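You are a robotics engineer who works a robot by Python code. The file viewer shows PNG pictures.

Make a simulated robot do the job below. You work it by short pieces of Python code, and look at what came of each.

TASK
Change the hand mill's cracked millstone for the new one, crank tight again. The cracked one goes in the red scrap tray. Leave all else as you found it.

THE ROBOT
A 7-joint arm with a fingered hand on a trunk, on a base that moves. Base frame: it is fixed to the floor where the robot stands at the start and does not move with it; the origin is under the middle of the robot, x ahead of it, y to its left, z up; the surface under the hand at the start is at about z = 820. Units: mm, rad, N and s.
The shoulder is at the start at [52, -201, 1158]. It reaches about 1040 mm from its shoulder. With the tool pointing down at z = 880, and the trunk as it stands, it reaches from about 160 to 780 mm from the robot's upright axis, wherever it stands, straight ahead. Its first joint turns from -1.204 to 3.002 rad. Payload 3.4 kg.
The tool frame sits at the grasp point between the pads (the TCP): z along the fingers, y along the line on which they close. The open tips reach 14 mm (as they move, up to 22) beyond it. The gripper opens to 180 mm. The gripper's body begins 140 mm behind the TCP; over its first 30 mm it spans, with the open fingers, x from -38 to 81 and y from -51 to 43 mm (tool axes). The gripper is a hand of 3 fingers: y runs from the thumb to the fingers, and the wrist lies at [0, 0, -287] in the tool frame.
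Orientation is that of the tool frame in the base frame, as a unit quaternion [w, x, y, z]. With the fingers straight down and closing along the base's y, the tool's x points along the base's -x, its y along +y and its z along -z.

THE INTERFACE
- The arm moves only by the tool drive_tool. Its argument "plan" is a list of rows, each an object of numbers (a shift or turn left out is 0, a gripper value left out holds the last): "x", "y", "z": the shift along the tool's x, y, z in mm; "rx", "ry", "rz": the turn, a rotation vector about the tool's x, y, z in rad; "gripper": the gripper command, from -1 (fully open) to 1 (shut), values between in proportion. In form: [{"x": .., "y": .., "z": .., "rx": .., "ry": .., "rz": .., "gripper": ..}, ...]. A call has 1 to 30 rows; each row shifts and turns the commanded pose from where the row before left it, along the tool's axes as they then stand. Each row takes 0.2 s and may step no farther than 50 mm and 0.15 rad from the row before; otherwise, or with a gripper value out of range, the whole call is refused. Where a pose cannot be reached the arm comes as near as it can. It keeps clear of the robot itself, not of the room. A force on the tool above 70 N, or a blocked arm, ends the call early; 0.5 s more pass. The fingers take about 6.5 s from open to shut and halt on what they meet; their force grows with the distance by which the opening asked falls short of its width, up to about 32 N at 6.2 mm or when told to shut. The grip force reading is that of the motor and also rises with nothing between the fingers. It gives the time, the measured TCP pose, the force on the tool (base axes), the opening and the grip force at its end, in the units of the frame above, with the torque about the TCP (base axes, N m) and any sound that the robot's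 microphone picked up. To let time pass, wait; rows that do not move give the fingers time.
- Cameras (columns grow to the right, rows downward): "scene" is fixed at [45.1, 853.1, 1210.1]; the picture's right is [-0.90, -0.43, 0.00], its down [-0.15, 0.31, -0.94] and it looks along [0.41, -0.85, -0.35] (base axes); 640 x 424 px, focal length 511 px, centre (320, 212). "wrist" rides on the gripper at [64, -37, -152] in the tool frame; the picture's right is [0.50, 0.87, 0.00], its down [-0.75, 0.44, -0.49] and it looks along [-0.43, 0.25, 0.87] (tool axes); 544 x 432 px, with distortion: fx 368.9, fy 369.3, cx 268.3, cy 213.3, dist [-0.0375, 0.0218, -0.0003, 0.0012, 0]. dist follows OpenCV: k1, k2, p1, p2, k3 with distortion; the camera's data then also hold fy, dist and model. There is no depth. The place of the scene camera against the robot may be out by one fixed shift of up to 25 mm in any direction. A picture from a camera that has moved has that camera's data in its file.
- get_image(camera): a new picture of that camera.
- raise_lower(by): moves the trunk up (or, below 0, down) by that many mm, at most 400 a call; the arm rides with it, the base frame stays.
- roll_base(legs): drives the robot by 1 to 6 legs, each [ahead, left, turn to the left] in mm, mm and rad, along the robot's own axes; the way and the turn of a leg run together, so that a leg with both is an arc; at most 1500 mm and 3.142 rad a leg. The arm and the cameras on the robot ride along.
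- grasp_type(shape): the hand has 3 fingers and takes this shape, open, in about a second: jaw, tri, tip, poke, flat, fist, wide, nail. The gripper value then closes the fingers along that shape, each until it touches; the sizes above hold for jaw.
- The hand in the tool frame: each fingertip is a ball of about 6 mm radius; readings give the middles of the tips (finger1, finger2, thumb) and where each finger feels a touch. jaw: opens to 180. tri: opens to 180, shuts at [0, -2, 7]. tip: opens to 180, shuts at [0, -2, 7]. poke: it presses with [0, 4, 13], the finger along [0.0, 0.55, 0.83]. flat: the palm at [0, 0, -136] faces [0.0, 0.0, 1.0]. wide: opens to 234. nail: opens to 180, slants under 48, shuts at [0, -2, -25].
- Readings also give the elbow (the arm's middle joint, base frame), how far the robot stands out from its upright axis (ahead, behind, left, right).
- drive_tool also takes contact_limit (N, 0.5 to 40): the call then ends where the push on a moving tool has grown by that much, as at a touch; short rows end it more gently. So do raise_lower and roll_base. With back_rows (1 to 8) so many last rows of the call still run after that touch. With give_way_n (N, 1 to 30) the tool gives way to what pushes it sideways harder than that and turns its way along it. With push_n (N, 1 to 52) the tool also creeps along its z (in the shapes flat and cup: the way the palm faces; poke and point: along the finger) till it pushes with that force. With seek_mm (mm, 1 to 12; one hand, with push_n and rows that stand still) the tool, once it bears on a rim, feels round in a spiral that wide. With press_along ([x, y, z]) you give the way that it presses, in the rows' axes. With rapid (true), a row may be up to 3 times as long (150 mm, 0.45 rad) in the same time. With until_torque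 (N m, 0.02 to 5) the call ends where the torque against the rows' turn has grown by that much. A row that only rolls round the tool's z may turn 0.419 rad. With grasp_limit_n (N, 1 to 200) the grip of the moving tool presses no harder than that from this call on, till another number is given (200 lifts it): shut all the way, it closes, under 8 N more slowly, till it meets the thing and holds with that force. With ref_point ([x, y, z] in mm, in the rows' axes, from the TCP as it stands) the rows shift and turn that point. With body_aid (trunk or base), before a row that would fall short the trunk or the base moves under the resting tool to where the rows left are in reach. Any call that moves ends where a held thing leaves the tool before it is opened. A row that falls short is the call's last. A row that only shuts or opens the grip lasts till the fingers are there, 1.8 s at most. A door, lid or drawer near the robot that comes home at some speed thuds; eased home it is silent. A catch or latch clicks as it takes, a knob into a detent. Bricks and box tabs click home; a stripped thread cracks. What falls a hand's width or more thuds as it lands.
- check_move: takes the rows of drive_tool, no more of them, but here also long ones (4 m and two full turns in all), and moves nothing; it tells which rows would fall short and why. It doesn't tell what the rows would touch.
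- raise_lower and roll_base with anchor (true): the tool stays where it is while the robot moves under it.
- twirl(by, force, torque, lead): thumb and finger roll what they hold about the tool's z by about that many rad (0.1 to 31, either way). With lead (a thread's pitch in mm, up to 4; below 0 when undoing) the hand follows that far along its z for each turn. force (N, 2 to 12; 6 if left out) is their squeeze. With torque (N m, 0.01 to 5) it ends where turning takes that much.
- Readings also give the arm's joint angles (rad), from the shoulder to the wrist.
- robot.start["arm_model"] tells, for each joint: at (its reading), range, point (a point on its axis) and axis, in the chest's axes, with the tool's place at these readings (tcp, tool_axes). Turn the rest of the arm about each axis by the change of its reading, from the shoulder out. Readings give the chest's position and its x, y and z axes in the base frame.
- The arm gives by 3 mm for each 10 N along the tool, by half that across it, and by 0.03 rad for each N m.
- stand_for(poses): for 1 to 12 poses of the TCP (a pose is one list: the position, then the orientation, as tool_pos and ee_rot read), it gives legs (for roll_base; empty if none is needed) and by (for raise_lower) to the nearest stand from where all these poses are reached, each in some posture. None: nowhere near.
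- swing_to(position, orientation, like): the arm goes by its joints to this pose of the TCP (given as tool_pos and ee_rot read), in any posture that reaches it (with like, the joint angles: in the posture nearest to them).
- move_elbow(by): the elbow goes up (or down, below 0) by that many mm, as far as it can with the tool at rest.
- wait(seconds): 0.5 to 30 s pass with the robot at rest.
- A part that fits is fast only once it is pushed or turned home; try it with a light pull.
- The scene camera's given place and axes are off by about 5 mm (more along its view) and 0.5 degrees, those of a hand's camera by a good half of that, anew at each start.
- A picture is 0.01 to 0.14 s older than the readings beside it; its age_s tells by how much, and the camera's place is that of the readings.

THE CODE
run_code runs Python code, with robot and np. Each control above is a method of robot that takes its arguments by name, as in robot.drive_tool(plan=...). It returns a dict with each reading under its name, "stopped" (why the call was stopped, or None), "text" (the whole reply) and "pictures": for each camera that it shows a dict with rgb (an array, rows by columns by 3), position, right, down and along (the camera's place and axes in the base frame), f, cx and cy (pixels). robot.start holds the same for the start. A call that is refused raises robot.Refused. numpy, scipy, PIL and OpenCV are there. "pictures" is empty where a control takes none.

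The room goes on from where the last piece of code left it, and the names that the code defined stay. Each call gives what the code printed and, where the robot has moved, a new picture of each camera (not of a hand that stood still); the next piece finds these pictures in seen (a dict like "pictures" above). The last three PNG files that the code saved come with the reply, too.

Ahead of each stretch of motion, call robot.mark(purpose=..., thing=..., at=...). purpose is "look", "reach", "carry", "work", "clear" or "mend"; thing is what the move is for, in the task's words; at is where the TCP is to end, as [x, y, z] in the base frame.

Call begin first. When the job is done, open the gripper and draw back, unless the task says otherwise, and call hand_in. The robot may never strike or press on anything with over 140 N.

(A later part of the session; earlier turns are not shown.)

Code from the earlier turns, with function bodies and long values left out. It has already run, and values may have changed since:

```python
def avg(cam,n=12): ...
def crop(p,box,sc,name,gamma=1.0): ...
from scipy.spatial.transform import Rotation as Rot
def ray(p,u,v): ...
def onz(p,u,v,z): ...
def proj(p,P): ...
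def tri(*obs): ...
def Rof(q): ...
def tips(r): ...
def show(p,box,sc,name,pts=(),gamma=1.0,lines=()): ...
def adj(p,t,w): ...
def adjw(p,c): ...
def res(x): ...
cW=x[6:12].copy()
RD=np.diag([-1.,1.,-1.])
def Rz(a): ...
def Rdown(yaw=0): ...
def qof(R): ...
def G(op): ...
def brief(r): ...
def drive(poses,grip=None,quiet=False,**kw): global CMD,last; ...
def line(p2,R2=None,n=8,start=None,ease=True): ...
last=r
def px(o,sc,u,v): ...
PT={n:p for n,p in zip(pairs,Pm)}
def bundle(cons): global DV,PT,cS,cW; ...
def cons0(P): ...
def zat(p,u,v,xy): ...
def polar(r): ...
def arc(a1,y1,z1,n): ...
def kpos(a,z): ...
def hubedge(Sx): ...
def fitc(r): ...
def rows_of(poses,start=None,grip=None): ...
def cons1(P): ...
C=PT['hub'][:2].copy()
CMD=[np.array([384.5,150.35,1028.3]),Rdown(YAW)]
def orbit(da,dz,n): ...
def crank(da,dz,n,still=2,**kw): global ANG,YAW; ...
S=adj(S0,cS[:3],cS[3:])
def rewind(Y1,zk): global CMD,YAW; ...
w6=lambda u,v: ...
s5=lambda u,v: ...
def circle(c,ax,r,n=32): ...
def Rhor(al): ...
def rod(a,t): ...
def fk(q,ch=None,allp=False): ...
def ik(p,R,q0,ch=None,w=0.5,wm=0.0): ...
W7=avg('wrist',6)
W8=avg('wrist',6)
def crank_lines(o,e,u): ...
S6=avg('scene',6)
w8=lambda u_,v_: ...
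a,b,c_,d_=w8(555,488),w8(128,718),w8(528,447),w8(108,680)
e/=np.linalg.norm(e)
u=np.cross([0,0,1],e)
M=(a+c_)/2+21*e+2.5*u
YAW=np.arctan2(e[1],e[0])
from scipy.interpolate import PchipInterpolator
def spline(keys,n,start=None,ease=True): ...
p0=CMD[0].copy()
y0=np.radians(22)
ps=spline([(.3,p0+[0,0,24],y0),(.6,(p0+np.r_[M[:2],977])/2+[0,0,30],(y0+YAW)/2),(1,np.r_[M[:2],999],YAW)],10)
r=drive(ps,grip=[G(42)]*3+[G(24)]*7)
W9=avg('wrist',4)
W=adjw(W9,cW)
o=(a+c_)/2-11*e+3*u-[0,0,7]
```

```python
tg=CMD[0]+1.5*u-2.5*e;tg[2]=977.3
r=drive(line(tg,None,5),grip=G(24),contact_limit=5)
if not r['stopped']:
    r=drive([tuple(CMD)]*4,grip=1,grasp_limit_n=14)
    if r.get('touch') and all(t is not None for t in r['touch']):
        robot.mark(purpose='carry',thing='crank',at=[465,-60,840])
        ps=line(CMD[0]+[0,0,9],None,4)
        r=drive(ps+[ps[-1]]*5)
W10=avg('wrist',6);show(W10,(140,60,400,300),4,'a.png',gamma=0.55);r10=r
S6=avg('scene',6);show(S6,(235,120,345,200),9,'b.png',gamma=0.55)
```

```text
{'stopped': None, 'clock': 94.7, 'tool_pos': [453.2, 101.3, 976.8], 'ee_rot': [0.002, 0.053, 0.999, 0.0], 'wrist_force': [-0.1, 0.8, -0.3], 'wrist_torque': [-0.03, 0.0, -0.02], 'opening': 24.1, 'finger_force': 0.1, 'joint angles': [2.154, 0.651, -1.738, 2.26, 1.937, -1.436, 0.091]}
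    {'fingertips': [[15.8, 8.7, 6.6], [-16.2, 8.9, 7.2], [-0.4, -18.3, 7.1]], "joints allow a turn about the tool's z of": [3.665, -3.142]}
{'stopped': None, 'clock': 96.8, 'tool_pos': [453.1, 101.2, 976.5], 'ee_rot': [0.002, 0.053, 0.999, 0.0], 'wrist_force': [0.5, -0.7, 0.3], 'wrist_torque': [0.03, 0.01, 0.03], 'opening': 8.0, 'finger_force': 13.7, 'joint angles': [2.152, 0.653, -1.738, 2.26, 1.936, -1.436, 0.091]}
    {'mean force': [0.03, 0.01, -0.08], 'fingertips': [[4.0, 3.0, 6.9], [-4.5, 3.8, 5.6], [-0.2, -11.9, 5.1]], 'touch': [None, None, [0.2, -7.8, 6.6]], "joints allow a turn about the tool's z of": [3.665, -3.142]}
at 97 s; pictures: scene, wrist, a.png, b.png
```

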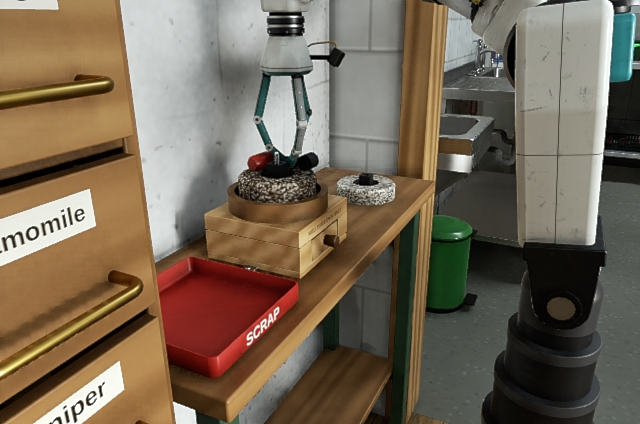

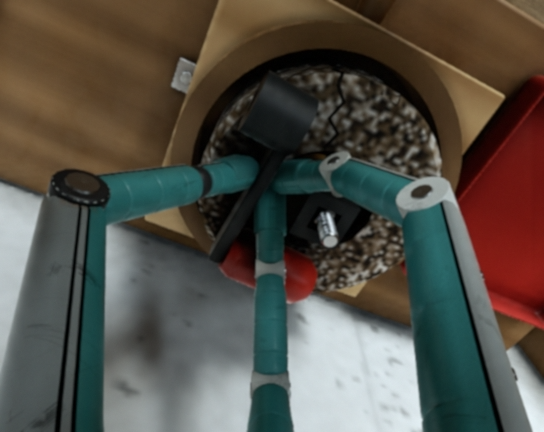

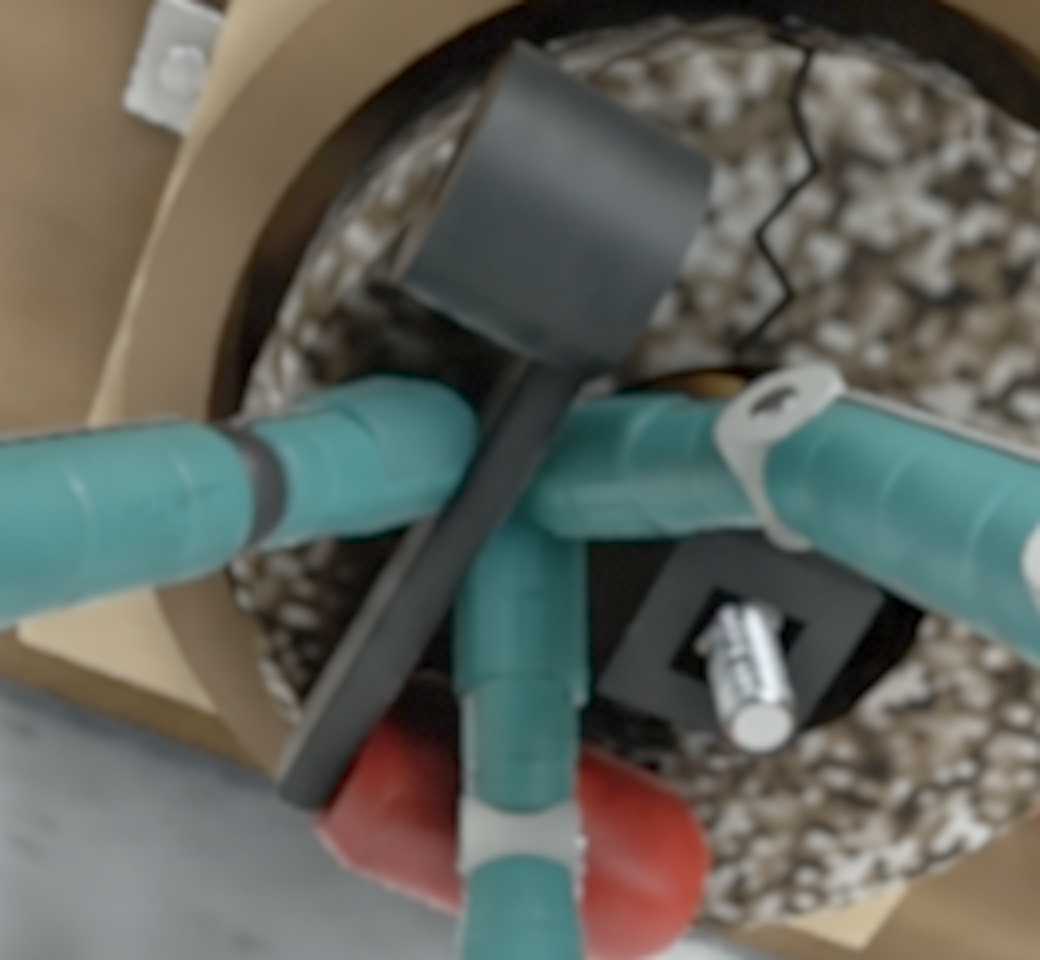

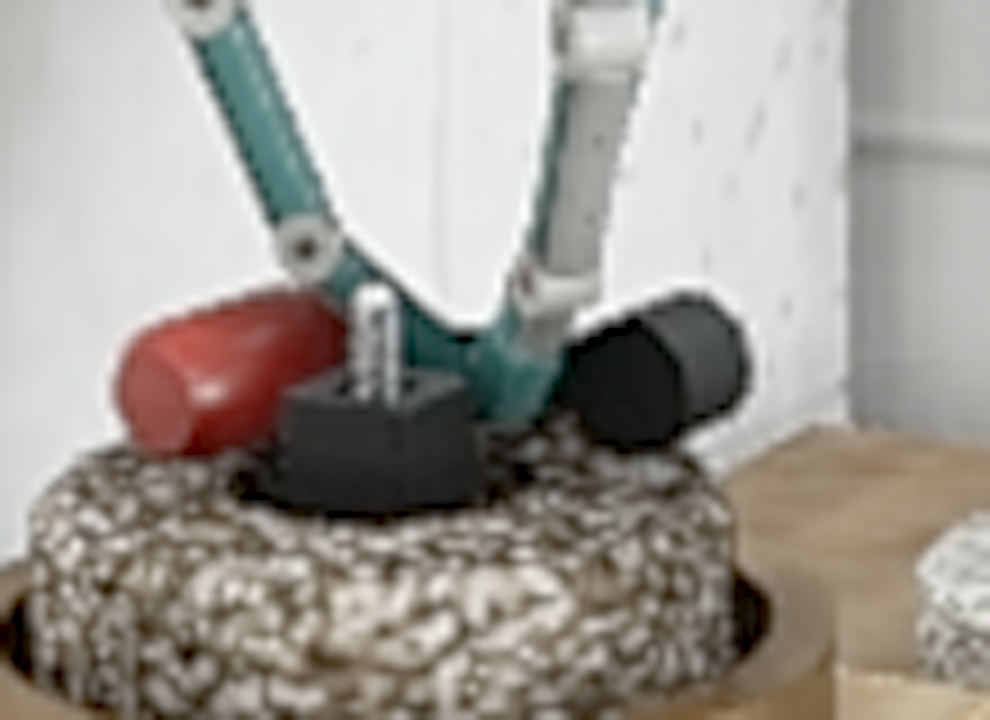

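```python
robot.mark(purpose='carry',thing='crank',at=[465,-60,840])
ps=line(CMD[0]+[0,0,9],None,4)
r=drive(ps+[ps[-1]]*5)
W10=avg('wrist',6);show(W10,(140,60,400,310),4,'a.png',gamma=0.55);r10=r
S6=avg('scene',6);show(S6,(235,120,345,200),9,'b.png',gamma=0.55)
```

```text
{'stopped': None, 'clock': 98.7, 'tool_pos': [451.8, 101.7, 985.2], 'ee_rot': [0.001, 0.053, 0.999, 0.0], 'wrist_force': [-0.1, 0.0, -1.2], 'wrist_torque': [0.02, 0.03, 0.0], 'opening': 8.0, 'finger_force': 14.4, 'joint angles': [2.164, 0.654, -1.724, 2.251, 1.958, -1.452, 0.084]}
    {'mean force': [-0.26, 0.04, -1.63], 'fingertips': [[4.0, 3.0, 6.9], [-4.5, 3.8, 5.6], [-0.2, -11.9, 5.1]], 'touch': [None, None, [0.0, -7.1, 6.2]], "joints allow a turn about the tool's z of": [3.665, -3.142]}
at 99 s; pictures: scene, wrist, a.png, b.png
```

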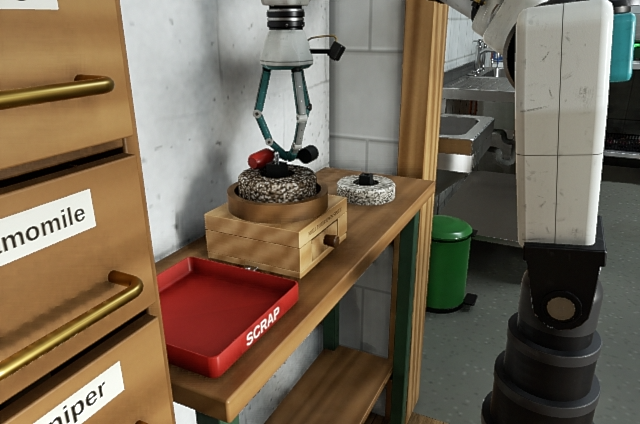

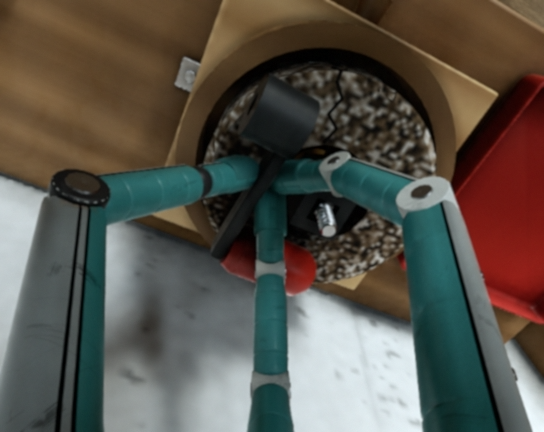

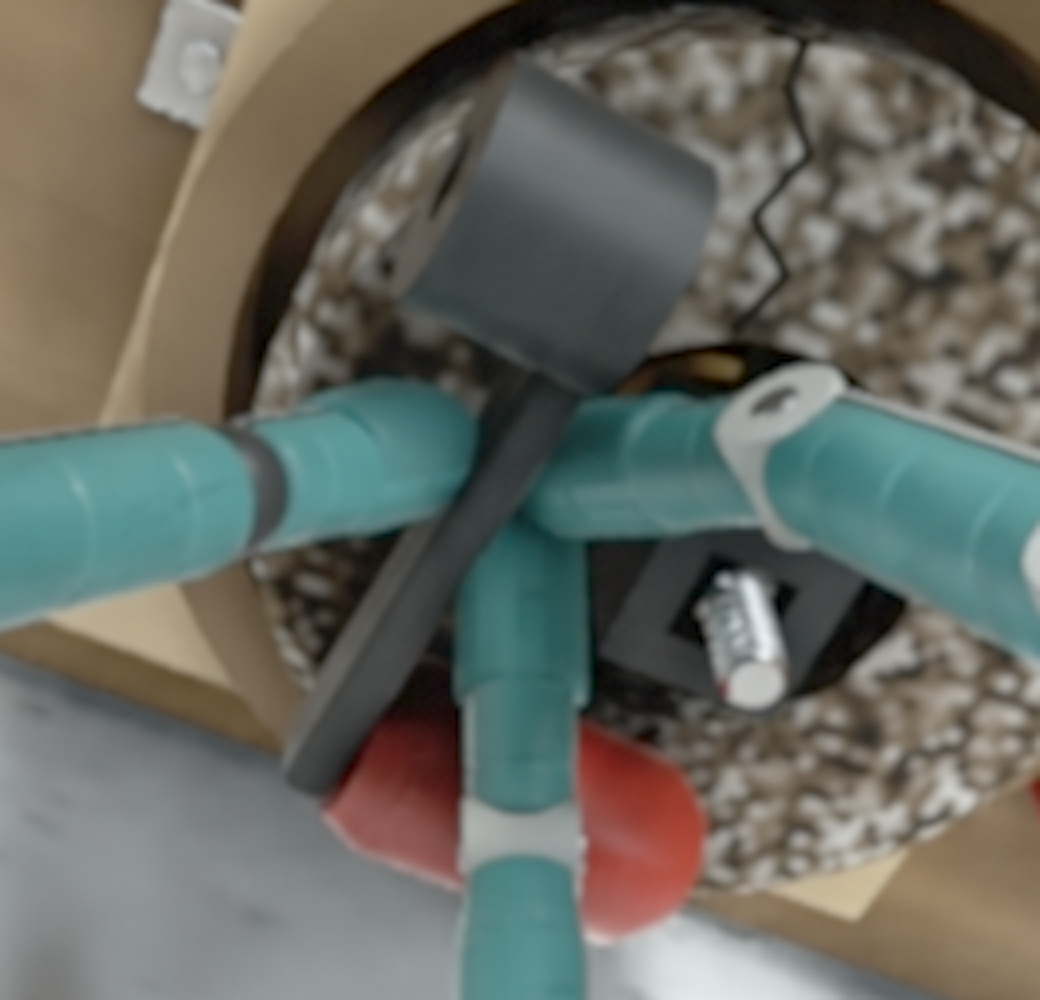

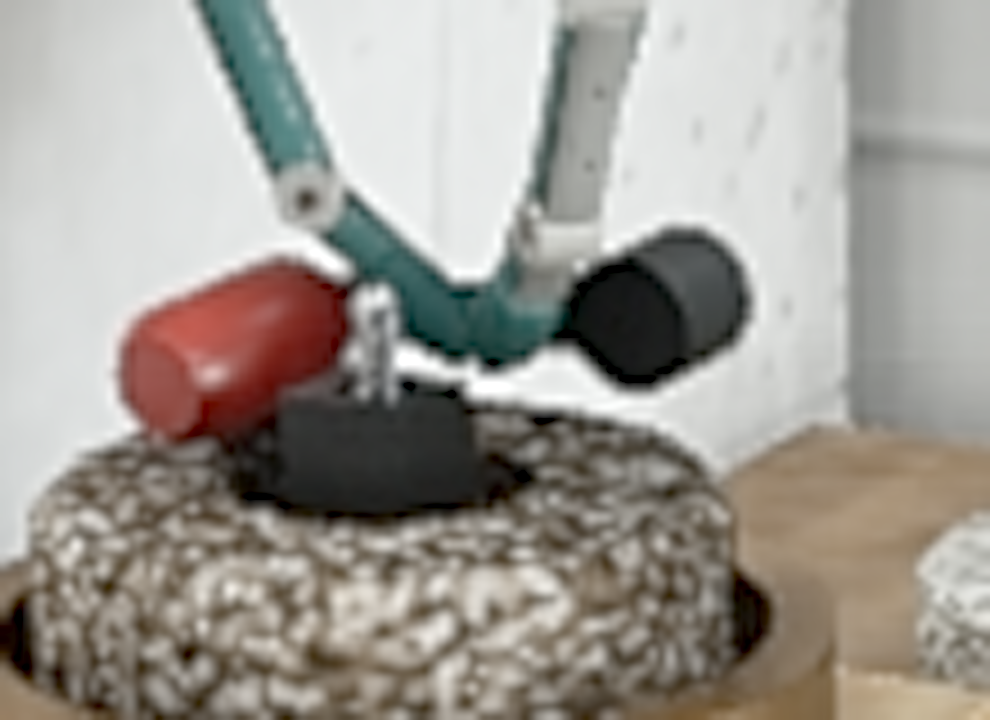

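```python
ps=line([456,75,1000],None,7)
r=drive(ps,grasp_limit_n=20)
W11=avg('wrist',4);show(W11,(140,60,400,310),4,'a.png',gamma=0.55)
S6=avg('scene',4);show(S6,(235,110,345,190),9,'b.png',gamma=0.55)
```

```text
{'stopped': None, 'clock': 100.5, 'tool_pos': [455.7, 74.8, 999.8], 'ee_rot': [0.001, 0.053, 0.999, 0.0], 'wrist_force': [0.4, 0.6, -1.8], 'wrist_torque': [-0.01, 0.05, 0.0], 'opening': 8.0, 'finger_force': 20.3, 'joint angles': [2.196, 0.716, -1.724, 2.25, 1.988, -1.484, 0.024]}
    {'fingertips': [[4.0, 3.0, 6.9], [-3.5, 3.8, 5.5], [-0.1, -11.6, 5.6]], 'touch': [None, None, [-0.6, -8.1, 5.7]], "joints allow a turn about the tool's z of": [3.665, -3.142]}
at 100 s; pictures: scene, wrist, a.png, b.png
```

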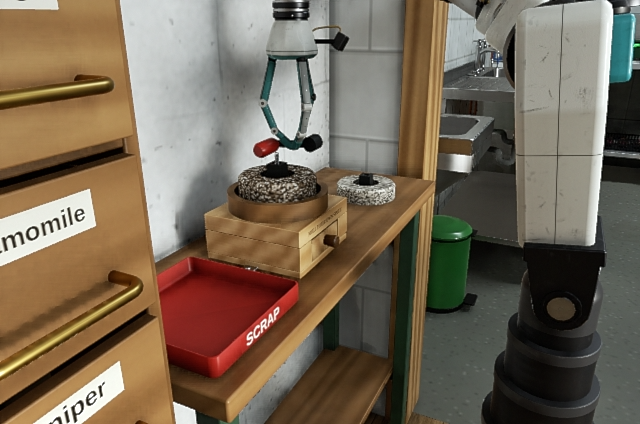

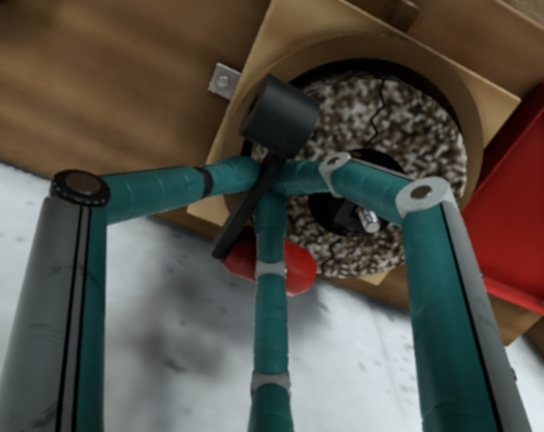

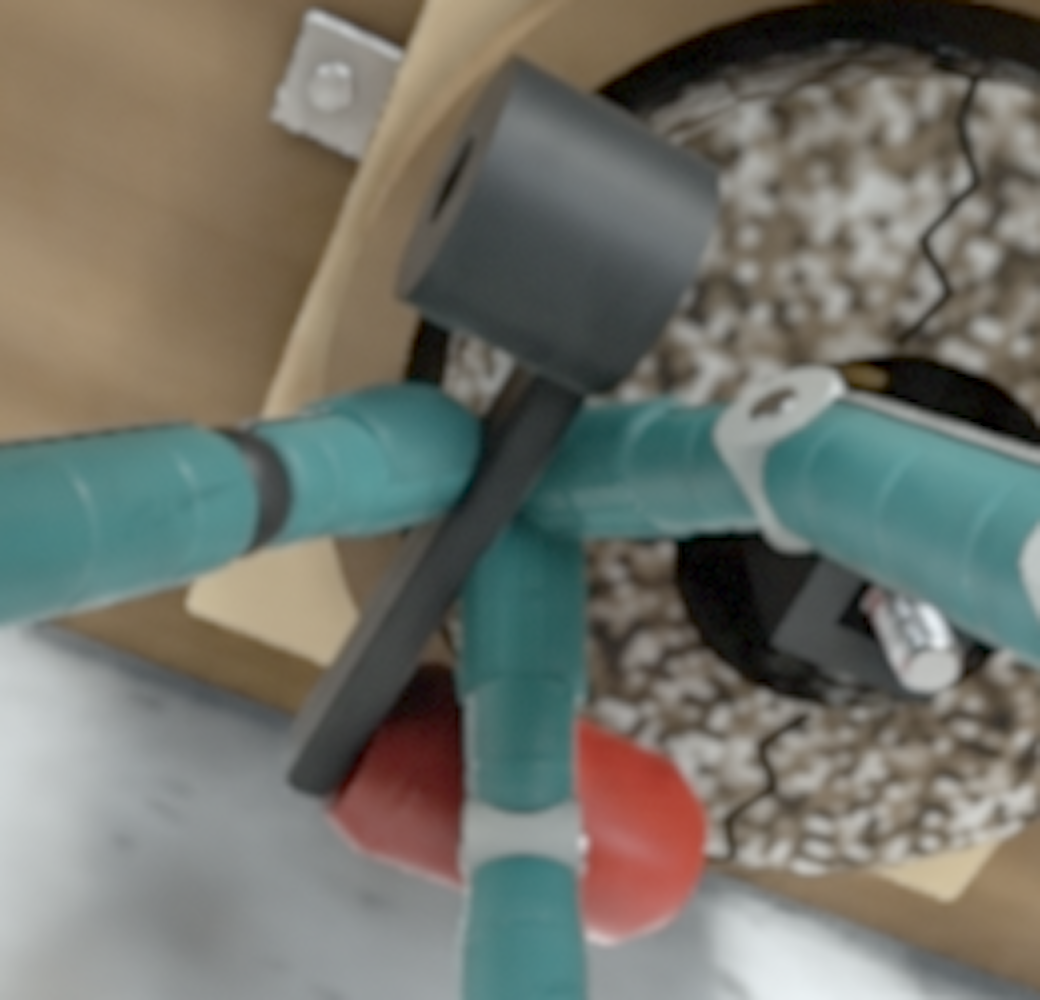

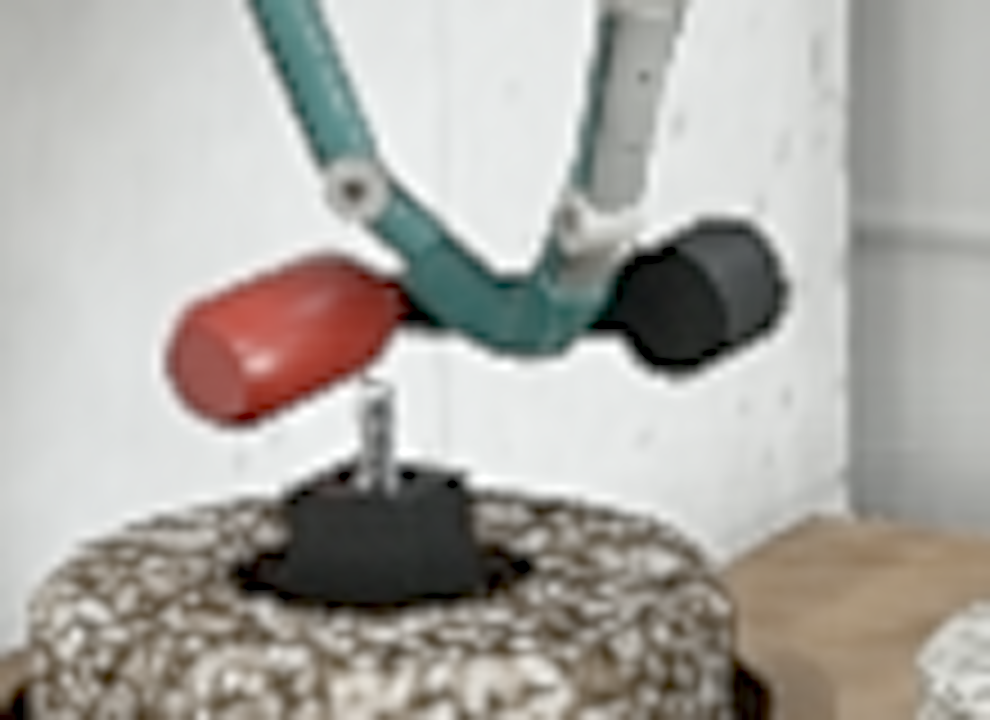

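```python
YP=np.radians(-50)
robot.mark(purpose='carry',thing='crank',at=[460,-55,840])
ps=spline([(.4,[459,-35,985],YAW+(YP-YAW)*.6),(.7,[460,-54,920],YP),(1,[460,-55,858],YP)],20)
r=drive(ps);YAW=YP
W12=avg('wrist',4);r12=r
show(W12,(0,0,544,432),2,'a.png',gamma=0.6)
for z in (816,819,822): print(z,onz(S,300,278,z),onz(S,346.5,239,z))
print('box bottom',zat(S,*px((190,95),5,552,917),PT['b1'][:2]))
```

```text
{'stopped': None, 'clock': 104.9, 'tool_pos': [460.3, -54.4, 858.2], 'ee_rot': [0.0, 0.421, 0.907, 0.001], 'wrist_force': [0.4, -0.7, -1.3], 'wrist_torque': [0.01, -0.02, -0.02], 'opening': 8.0, 'finger_force': 19.5, 'joint angles': [2.028, 1.04, -2.004, 2.363, 1.604, -1.36, 0.581]}
    {'fingertips': [[4.0, 3.0, 6.9], [-3.5, 3.8, 5.5], [-0.1, -11.6, 5.6]], 'touch': [None, None, [0.5, -7.8, 5.2]], "joints allow a turn about the tool's z of": [2.443, -3.491]}
816 [372.67 216.54 816.  ] [364.9   43.61 816.  ]
819 [370.02 221.53 819.  ] [362.31  49.95 819.  ]
822 [367.36 226.52 822.  ] [359.71  56.3  822.  ]
box bottom [368.6  224.53 820.94]
at 105 s; pictures: scene, wrist, a.png
```

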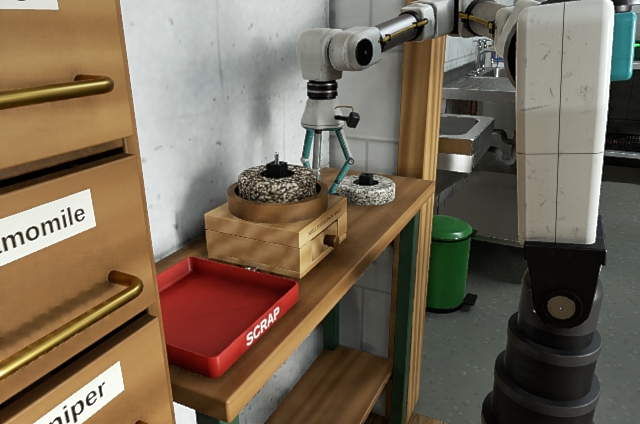

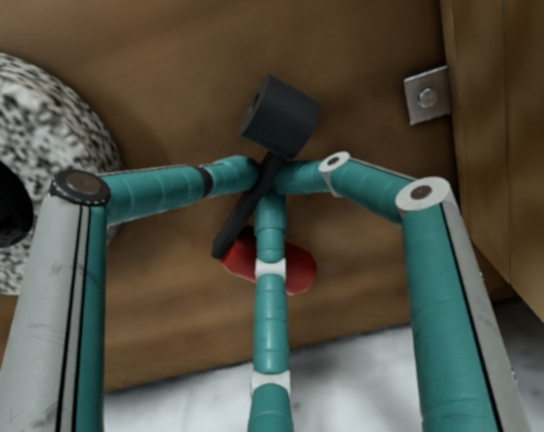

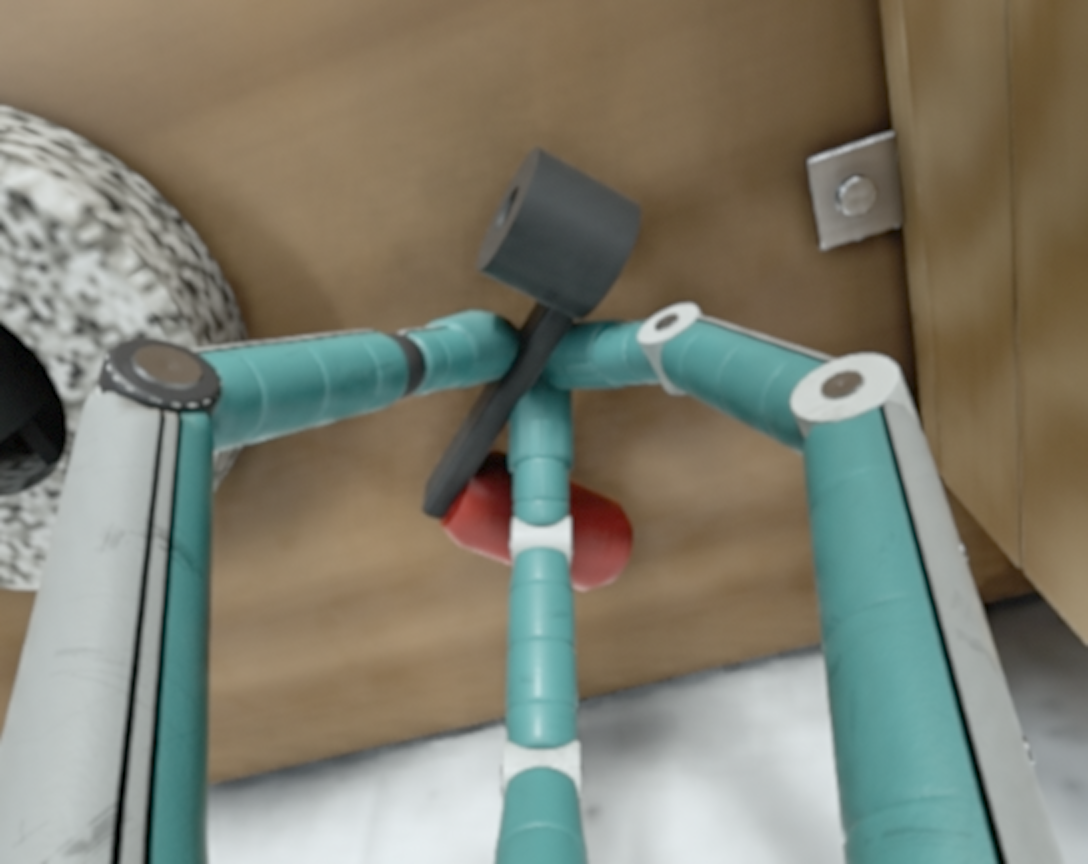

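```python
W=adjw(W12,cW);print('new stone edge',onz(W,122,170,828),onz(W,31,210,857),'wall',onz(W,110,390,820),onz(W,400,326,820))
ps=line([466,-50,846],None,3)+[(np.array([466,-50,z]),CMD[1]) for z in np.arange(844,835,-1.5)]
r=drive(ps,contact_limit=3)
if r['tool_pos'][2]<843:
    ZSET=r['tool_pos'][2];PARK=np.array(r['tool_pos'])
    robot.mark(purpose='clear',thing='crank',at=[466,-50,900])
    r=drive([tuple(CMD)],grip=G(25))
    W13=avg('wrist',4);r13=r;show(W13,(140,60,400,310),4,'a.png',gamma=0.55)
```

```text
new stone edge [ 436.89 -129.67  828.  ] [ 432.69 -166.79  857.  ] wall [ 606.62 -246.53  820.  ] [614.12  -7.64 820.  ]
{'stopped': "stopped in row 9: the force on the tool changed by as much as was asked; the commanded pose now lies on the row's line, as far along as the tool got", 'clock': 107.5, 'tool_pos': [466.9, -49.7, 838.1], 'ee_rot': [0.0, 0.421, 0.907, 0.001], 'wrist_force': [-0.7, 0.2, -0.6], 'wrist_torque': [-0.01, -0.02, -0.02], 'opening': 8.0, 'finger_force': 20.1, 'joint angles': [1.983, 1.014, -2.016, 2.34, 1.557, -1.33, 0.592]}
    {'fingertips': [[4.0, 3.0, 6.9], [-3.5, 3.8, 5.5], [-0.1, -11.6, 5.6]], 'touch': [None, None, [0.0, -8.0, 5.4]], "joints allow a turn about the tool's z of": [2.269, -3.491], 'stopped in row 9': "the force on the tool changed by as much as was asked; the commanded pose now lies on the row's line, as far along as the tool got"}
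{'stopped': None, 'clock': 109.1, 'tool_pos': [466.5, -50.0, 838.2], 'ee_rot': [0.0, 0.421, 0.907, 0.001], 'wrist_force': [-0.7, -0.4, -0.1], 'wrist_torque': [-0.04, -0.05, 0.02], 'opening': 25.1, 'finger_force': 0.0, 'joint angles': [1.983, 1.016, -2.016, 2.342, 1.555, -1.33, 0.592]}
    {'mean force': [-0.22, 0.18, 0.3], 'fingertips': [[17.0, 9.4, 6.6], [-16.3, 9.3, 7.0], [0.2, -18.7, 6.9]], 'touch': [None, [-31.0, 15.2, -1.4], None], "joints allow a turn about the tool's z of": [2.269, -3.491]}
at 109 s; pictures: scene, wrist, a.png
```

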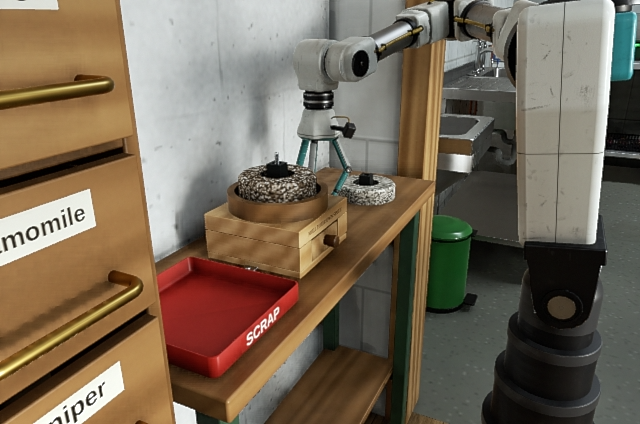

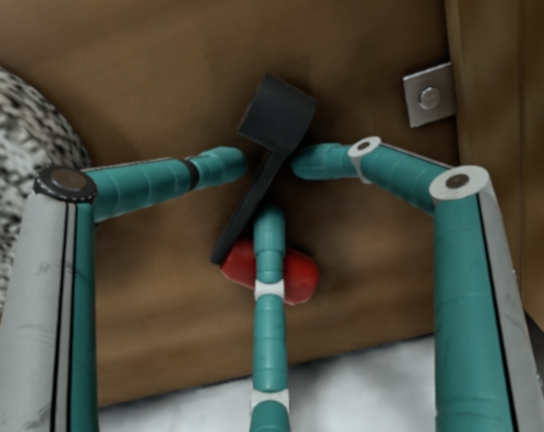

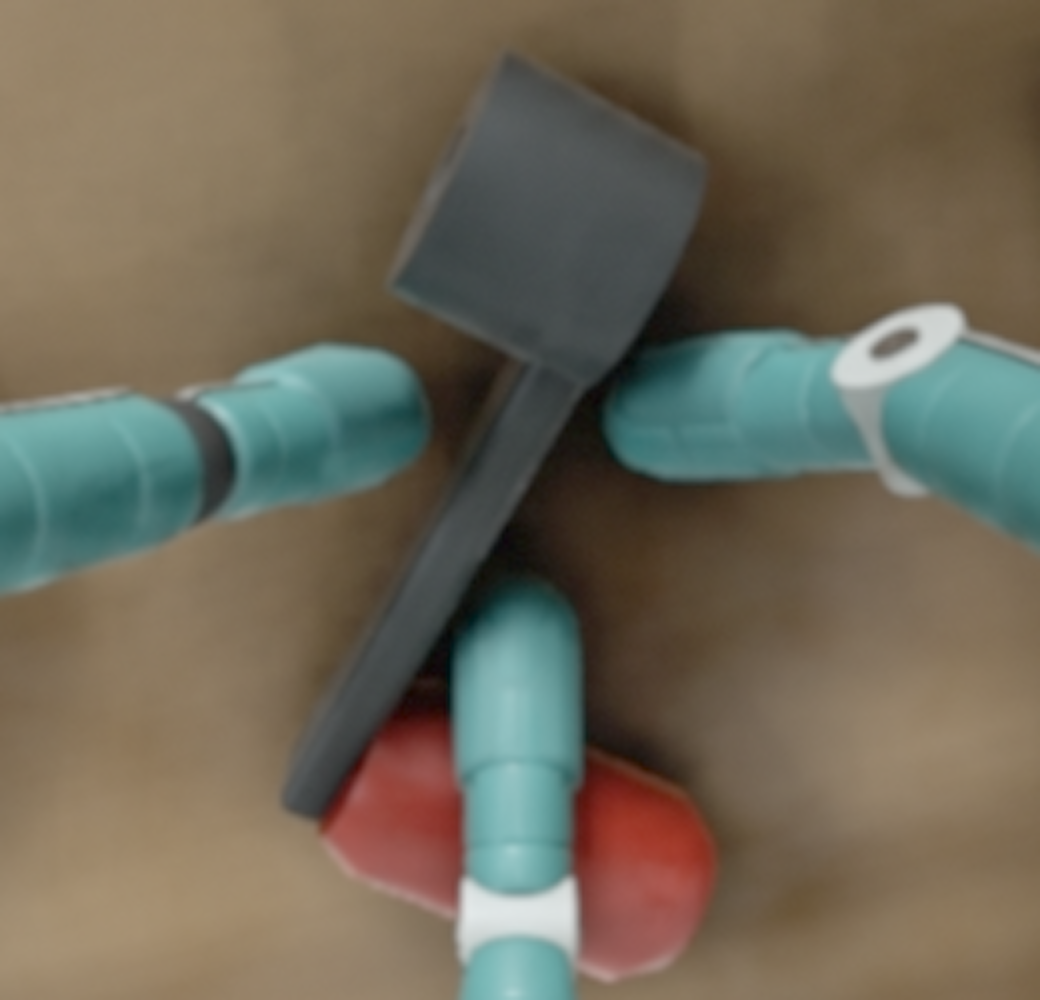

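```python
print('ring top',zat(S,*px((190,95),5,186,472),C),zat(S,*px((190,95),5,690,470),C))
Y2=np.radians(-15)
robot.mark(purpose='reach',thing='cracked millstone',at=[C[0],C[1],949])
p0=CMD[0].copy()
ps=spline([(.15,p0+[-1,1,28],YAW),(.5,[462,-25,1010],(YAW+Y2)/2),(.8,[457,110,1032],Y2),(1,[C[0],C[1]+4,1005],Y2)],26)
r=drive(ps,grip=[G(25)]*4+[G(162)]*22);YAW=Y2
W14=avg('wrist',4);r14=r;W=adjw(W14,cW)
show(W14,(0,0,544,432),2,'a.png',gamma=0.7,lines=[proj(W,circle(np.r_[C,953],[0,0,1],65.5)),proj(W,circle(np.r_[C,928],[0,0,1],88))],pts=proj(W,[np.r_[C,992.3]]))
```

```text
ring top [525.11 184.64 934.16] [378.74  98.72 929.27]
{'stopped': None, 'clock': 114.8, 'tool_pos': [455.1, 138.3, 1006.4], 'ee_rot': [0.0, 0.134, 0.991, -0.002], 'wrist_force': [1.0, -0.8, 0.9], 'wrist_torque': [-0.03, 0.01, -0.01], 'opening': 160.7, 'finger_force': 0.1, 'joint angles': [2.18, 0.548, -1.691, 2.168, 2.009, -1.466, 0.269]}
    {'fingertips': [[75.4, 44.9, 7.1], [-75.1, 44.2, 7.8], [0.0, -87.4, 6.6]], "joints allow a turn about the tool's z of": [3.491, -3.316]}
at 115 s; pictures: scene, wrist, a.png
```

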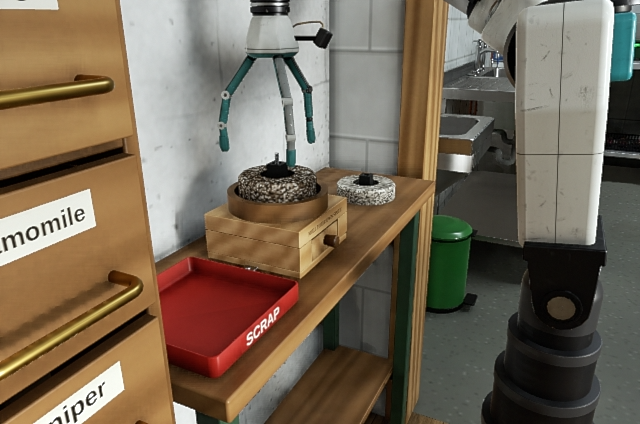

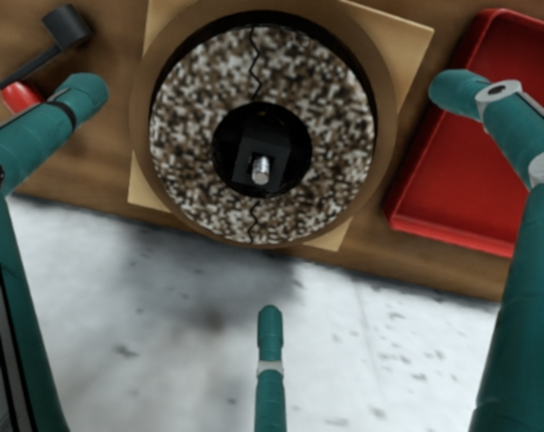

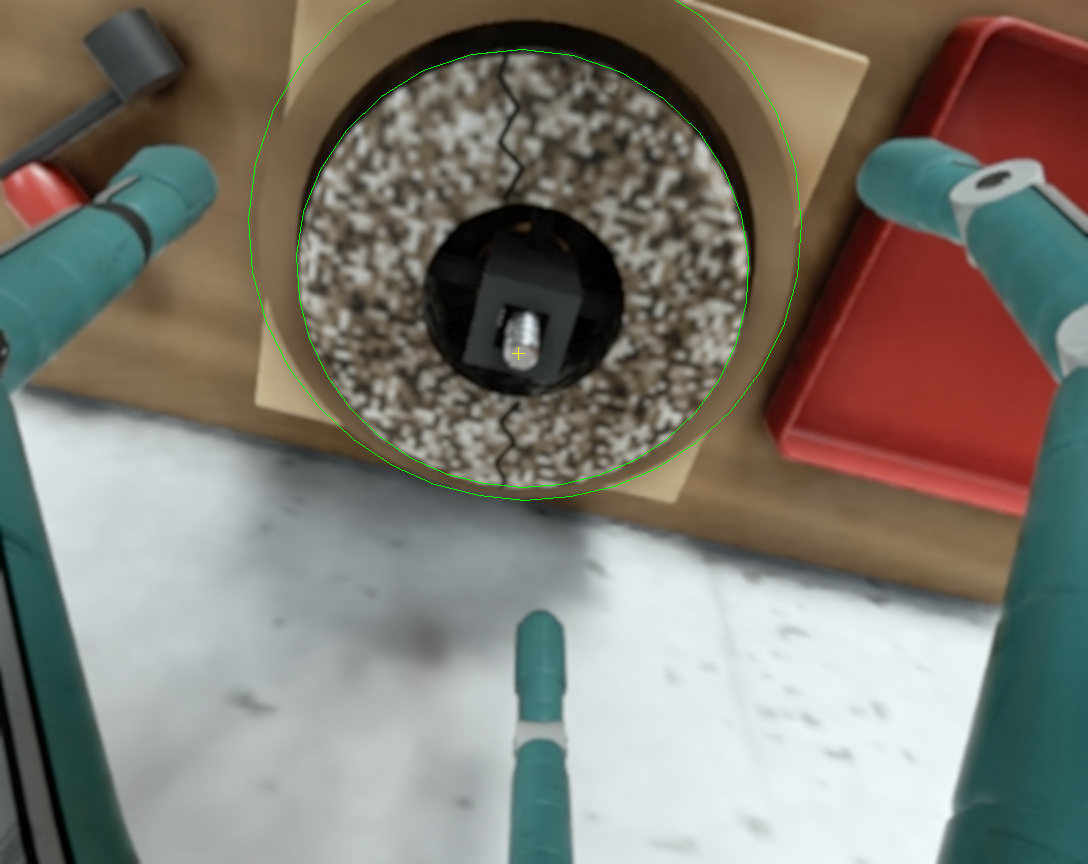

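```python
CMD[0]=(CMD[0]+np.array(last['tool_pos']))/2
r=drive(line([C[0]+.3,C[1]+.3,950],None,8),grip=G(148))
r=drive([tuple(CMD)]*3,grip=1,grasp_limit_n=200);print(fitc(r));rg=r
Wg=avg('wrist',4)
if r.get('touch') and all(t is not None for t in r['touch']) and np.linalg.norm(r['wrist_force'])<10:
    robot.mark(purpose='carry',thing='cracked millstone',at=[445,368,850])
    ps=line(CMD[0]+[0,0,12],None,5)
    r=drive(ps+[ps[-1]]*3);print(fitc(r))
S6=avg('scene',4);show(S6,(215,110,345,225),8,'b.png',gamma=0.6)
```

```text
{'stopped': None, 'clock': 116.7, 'tool_pos': [457.3, 134.2, 949.7], 'ee_rot': [0.0, 0.135, 0.991, -0.002], 'wrist_force': [0.7, -0.2, 0.2], 'wrist_torque': [0.01, 0.01, 0.02], 'opening': 148.6, 'finger_force': 0.0, 'joint angles': [2.11, 0.557, -1.772, 2.22, 1.887, -1.391, 0.297]}
    {'fingertips': [[68.5, 40.2, 7.1], [-69.3, 39.5, 7.4], [-0.5, -80.2, 6.5]], "joints allow a turn about the tool's z of": [3.491, -3.316]}
{'stopped': None, 'clock': 118.4, 'tool_pos': [457.2, 134.1, 949.3], 'ee_rot': [-0.001, 0.135, 0.991, -0.001], 'wrist_force': [-0.4, -2.5, -1.0], 'wrist_torque': [0.07, -0.04, 0.0], 'opening': 121.9, 'finger_force': 32.0, 'joint angles': [2.108, 0.557, -1.772, 2.22, 1.885, -1.389, 0.298]}
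    {'mean force': [-0.19, -0.44, 0.01], 'fingertips': [[58.0, 36.3, 6.5], [-58.0, 34.8, 7.7], [0.2, -67.1, 7.3]], 'touch': [[57.3, 34.0, 7.0], [-54.6, 32.8, 7.2], [-0.3, -65.0, 6.9]], "joints allow a turn about the tool's z of": [3.491, -3.316]}
(array([0.45, 0.61]), np.float64(67.71467015767439), array([456.93, 134.81, 949.3 ]))
{'stopped': None, 'clock': 120.1, 'tool_pos': [458.9, 133.7, 958.4], 'ee_rot': [-0.001, 0.135, 0.991, -0.001], 'wrist_force': [-0.7, -3.3, -12.3], 'wrist_torque': [0.03, 0.02, -0.01], 'opening': 122.0, 'finger_force': 32.1, 'joint angles': [2.121, 0.555, -1.756, 2.213, 1.906, -1.403, 0.295]}
    {'mean force': [-0.18, -2.53, -11.95], 'fingertips': [[58.0, 36.3, 6.5], [-58.0, 34.8, 7.7], [0.2, -67.1, 7.3]], 'touch': [[57.4, 34.0, 6.3], [-55.6, 33.4, 7.8], [0.1, -64.9, 7.2]], "joints allow a turn about the tool's z of": [3.491, -3.316]}
(array([0.45, 0.61]), np.float64(67.71467015767439), array([458.63, 134.41, 958.4 ]))
at 120 s; pictures: scene, wrist, b.png
```

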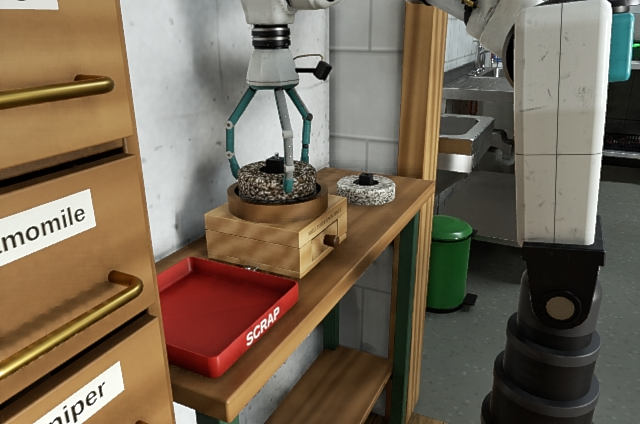

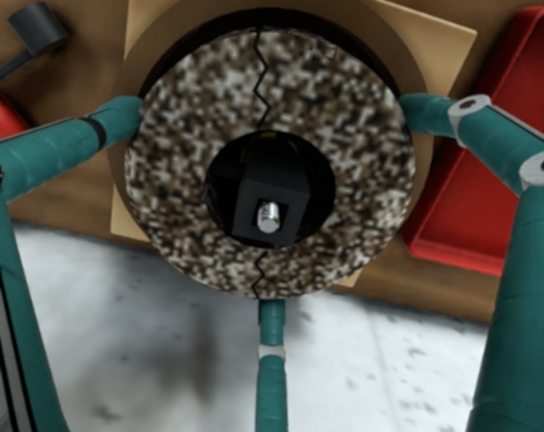

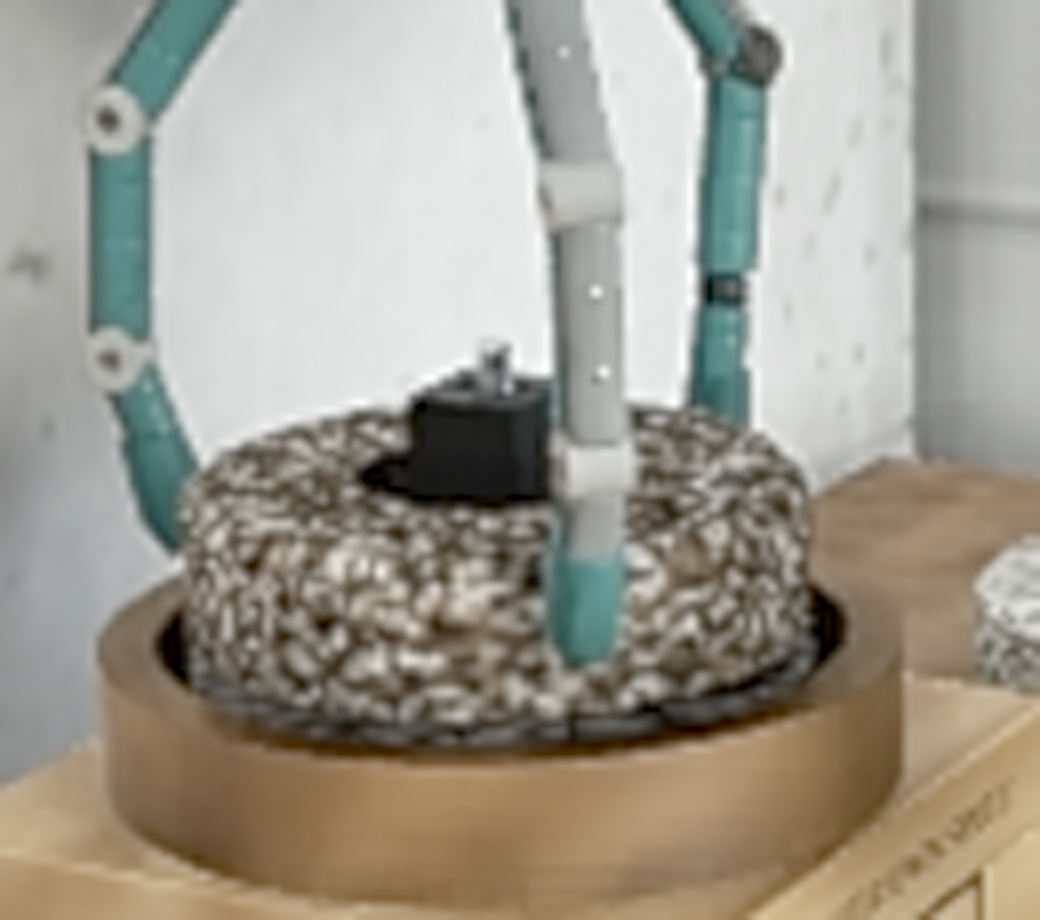

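```python
ps=line(CMD[0]+[-0.3,-0.6,78],None,14,ease=False)
r=drive(ps,contact_limit=14);print(fitc(r))
S7=avg('scene',6);show(S7,(215,80,345,215),7,'b.png',gamma=0.6)
Wh=avg('wrist',4);rh=r
Wt=adjw(W7,cW)
print(tri((S,191,257),(Wt,286,293)),tri((S,298,281),(Wt,430,198)))
print([onz(Wt,*uv,848) for uv in[(286,293),(430,198),(362,384)]],onz(S,214,358,848))
```

```text
{'stopped': None, 'clock': 123.8, 'tool_pos': [457.0, 135.8, 1039.7], 'ee_rot': [-0.001, 0.134, 0.991, -0.001], 'wrist_force': [0.7, 0.2, -9.9], 'wrist_torque': [0.02, 0.01, 0.01], 'opening': 122.0, 'finger_force': 31.7, 'joint angles': [2.229, 0.55, -1.656, 2.128, 2.077, -1.511, 0.239]}
    {'fingertips': [[59.9, 35.3, 6.8], [-56.7, 34.2, 7.8], [-0.1, -67.9, 6.5]], 'touch': [[58.4, 33.0, 6.9], [-54.4, 32.4, 8.3], [-0.7, -64.6, 7.2]], "joints allow a turn about the tool's z of": [3.491, -3.316]}
(array([ 1.93, -0.04]), np.float64(67.89298568658135), array([ 455.13,  136.28, 1039.7 ]))
(array([526.6 , 284.52, 849.56]), [2.9, 2.9]) (array([342.97, 275.28, 845.74]), [1.7, 1.7])
[array([524.37, 283.58, 848.  ]), array([341.66, 272.85, 848.  ]), array([539.97, 477.76, 848.  ])] [344.4  476.54 848.  ]
at 124 s; pictures: scene, wrist, b.png
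```

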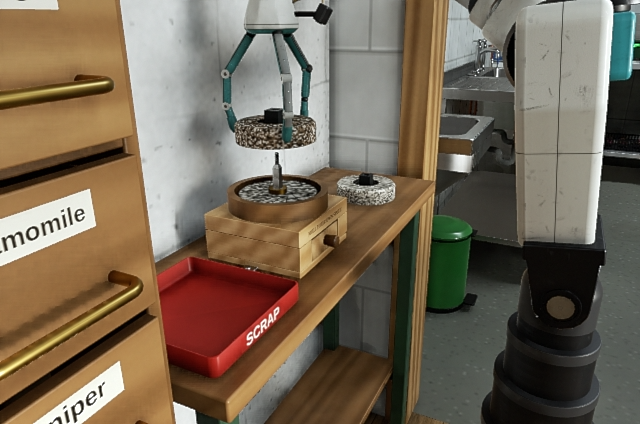

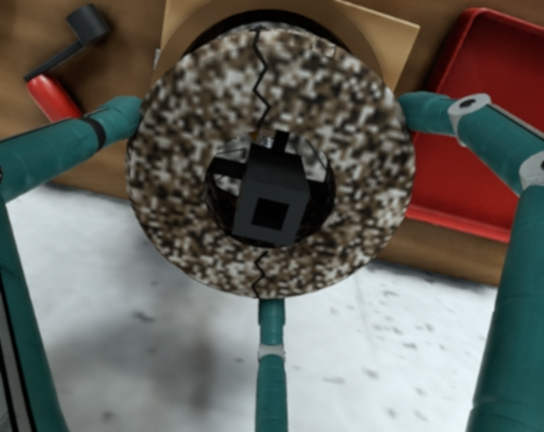

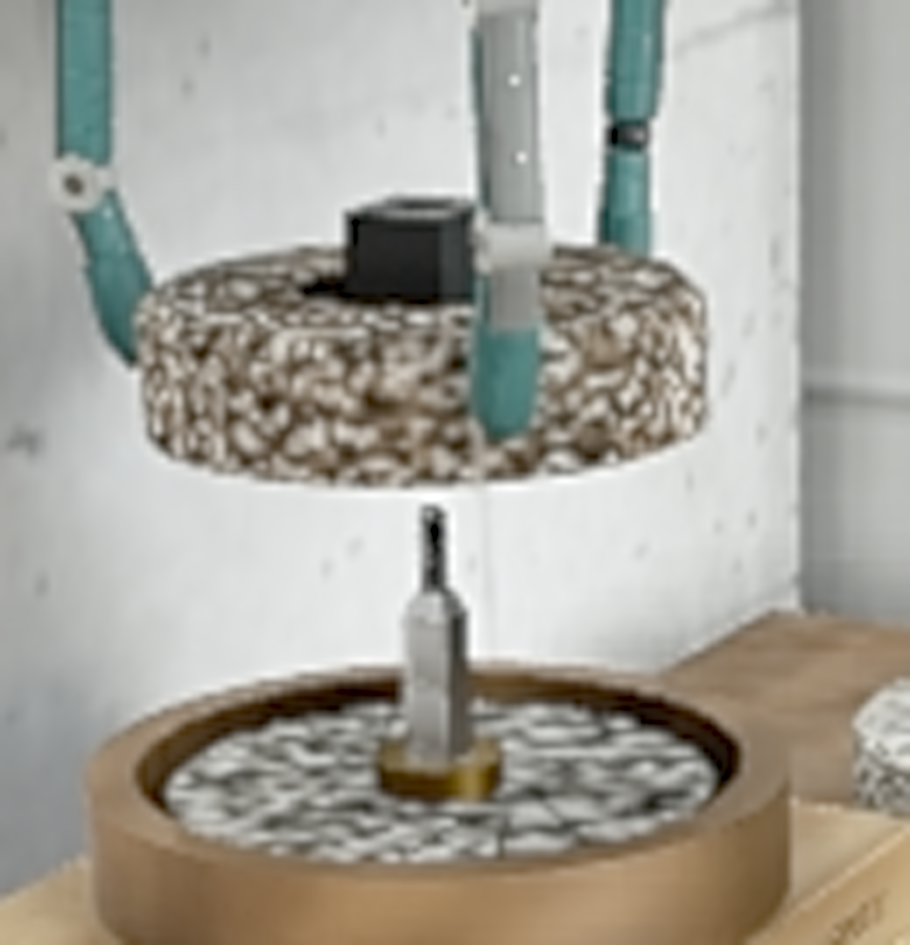

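```python
robot.mark(purpose='carry',thing='cracked millstone',at=[439,377,849])
ps=spline([(.35,[450,230,1040],YAW),(.62,[442,345,995],YAW),(.8,[439,374,945],YAW),(1,[439,377,895],YAW)],24)
ck=robot.check_move(plan=rows_of(ps+[([439,377,845],CMD[1])]))['text'];print(ck)
if ck.startswith('every'):
    r=drive(ps);print(fitc(r))
    W15=avg('wrist',4);W=adjw(W15,cW)
    rim=np.array([[340,275,848],[538,275,848],[538,479,848],[340,479,848],[340,275,848]],float)
    rim=np.concatenate([np.linspace(a,b,8) for a,b in zip(rim[:-1],rim[1:])])
    L=[rim,circle(np.array([439,377,848.]),[0,0,1],80)]
    show(W15,(0,0,544,432),2,'a.png',gamma=0.7,lines=[proj(W,l) for l in L])
    S8=avg('scene',4);show(S8,(130,150,330,390),4,'b.png',gamma=0.7,lines=[proj(S,l) for l in L])
    show(S8,(255,140,300,205),14,'c.png',gamma=0.8)
```

```text
every row is in reach
fingertips at the last pose, as now bent (base frame): [[392.0, 428.0, 838.0], [505.0, 396.0, 837.0], [423.0, 313.0, 838.0]]
{'stopped': None, 'clock': 130.0, 'tool_pos': [441.2, 378.5, 894.7], 'ee_rot': [0.001, 0.13, 0.991, 0.0], 'wrist_force': [0.5, -0.3, -11.6], 'wrist_torque': [0.0, -0.01, 0.04], 'opening': 121.9, 'finger_force': 31.7, 'joint angles': [2.033, -0.084, -1.799, 1.785, 1.873, -1.258, 0.471]}
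    {'fingertips': [[59.9, 35.3, 6.8], [-58.0, 35.1, 8.6], [-0.2, -66.0, 6.7]], 'touch': [[57.4, 33.6, 6.5], [-54.8, 32.9, 8.1], [-0.7, -65.1, 6.6]], "joints allow a turn about the tool's z of": [2.967, -3.491]}
(array([1.01, 1.76]), np.float64(67.77309339401481), array([440.68, 380.46, 894.7 ]))
at 130 s; pictures: scene, wrist, a.png, b.png, c.png
```

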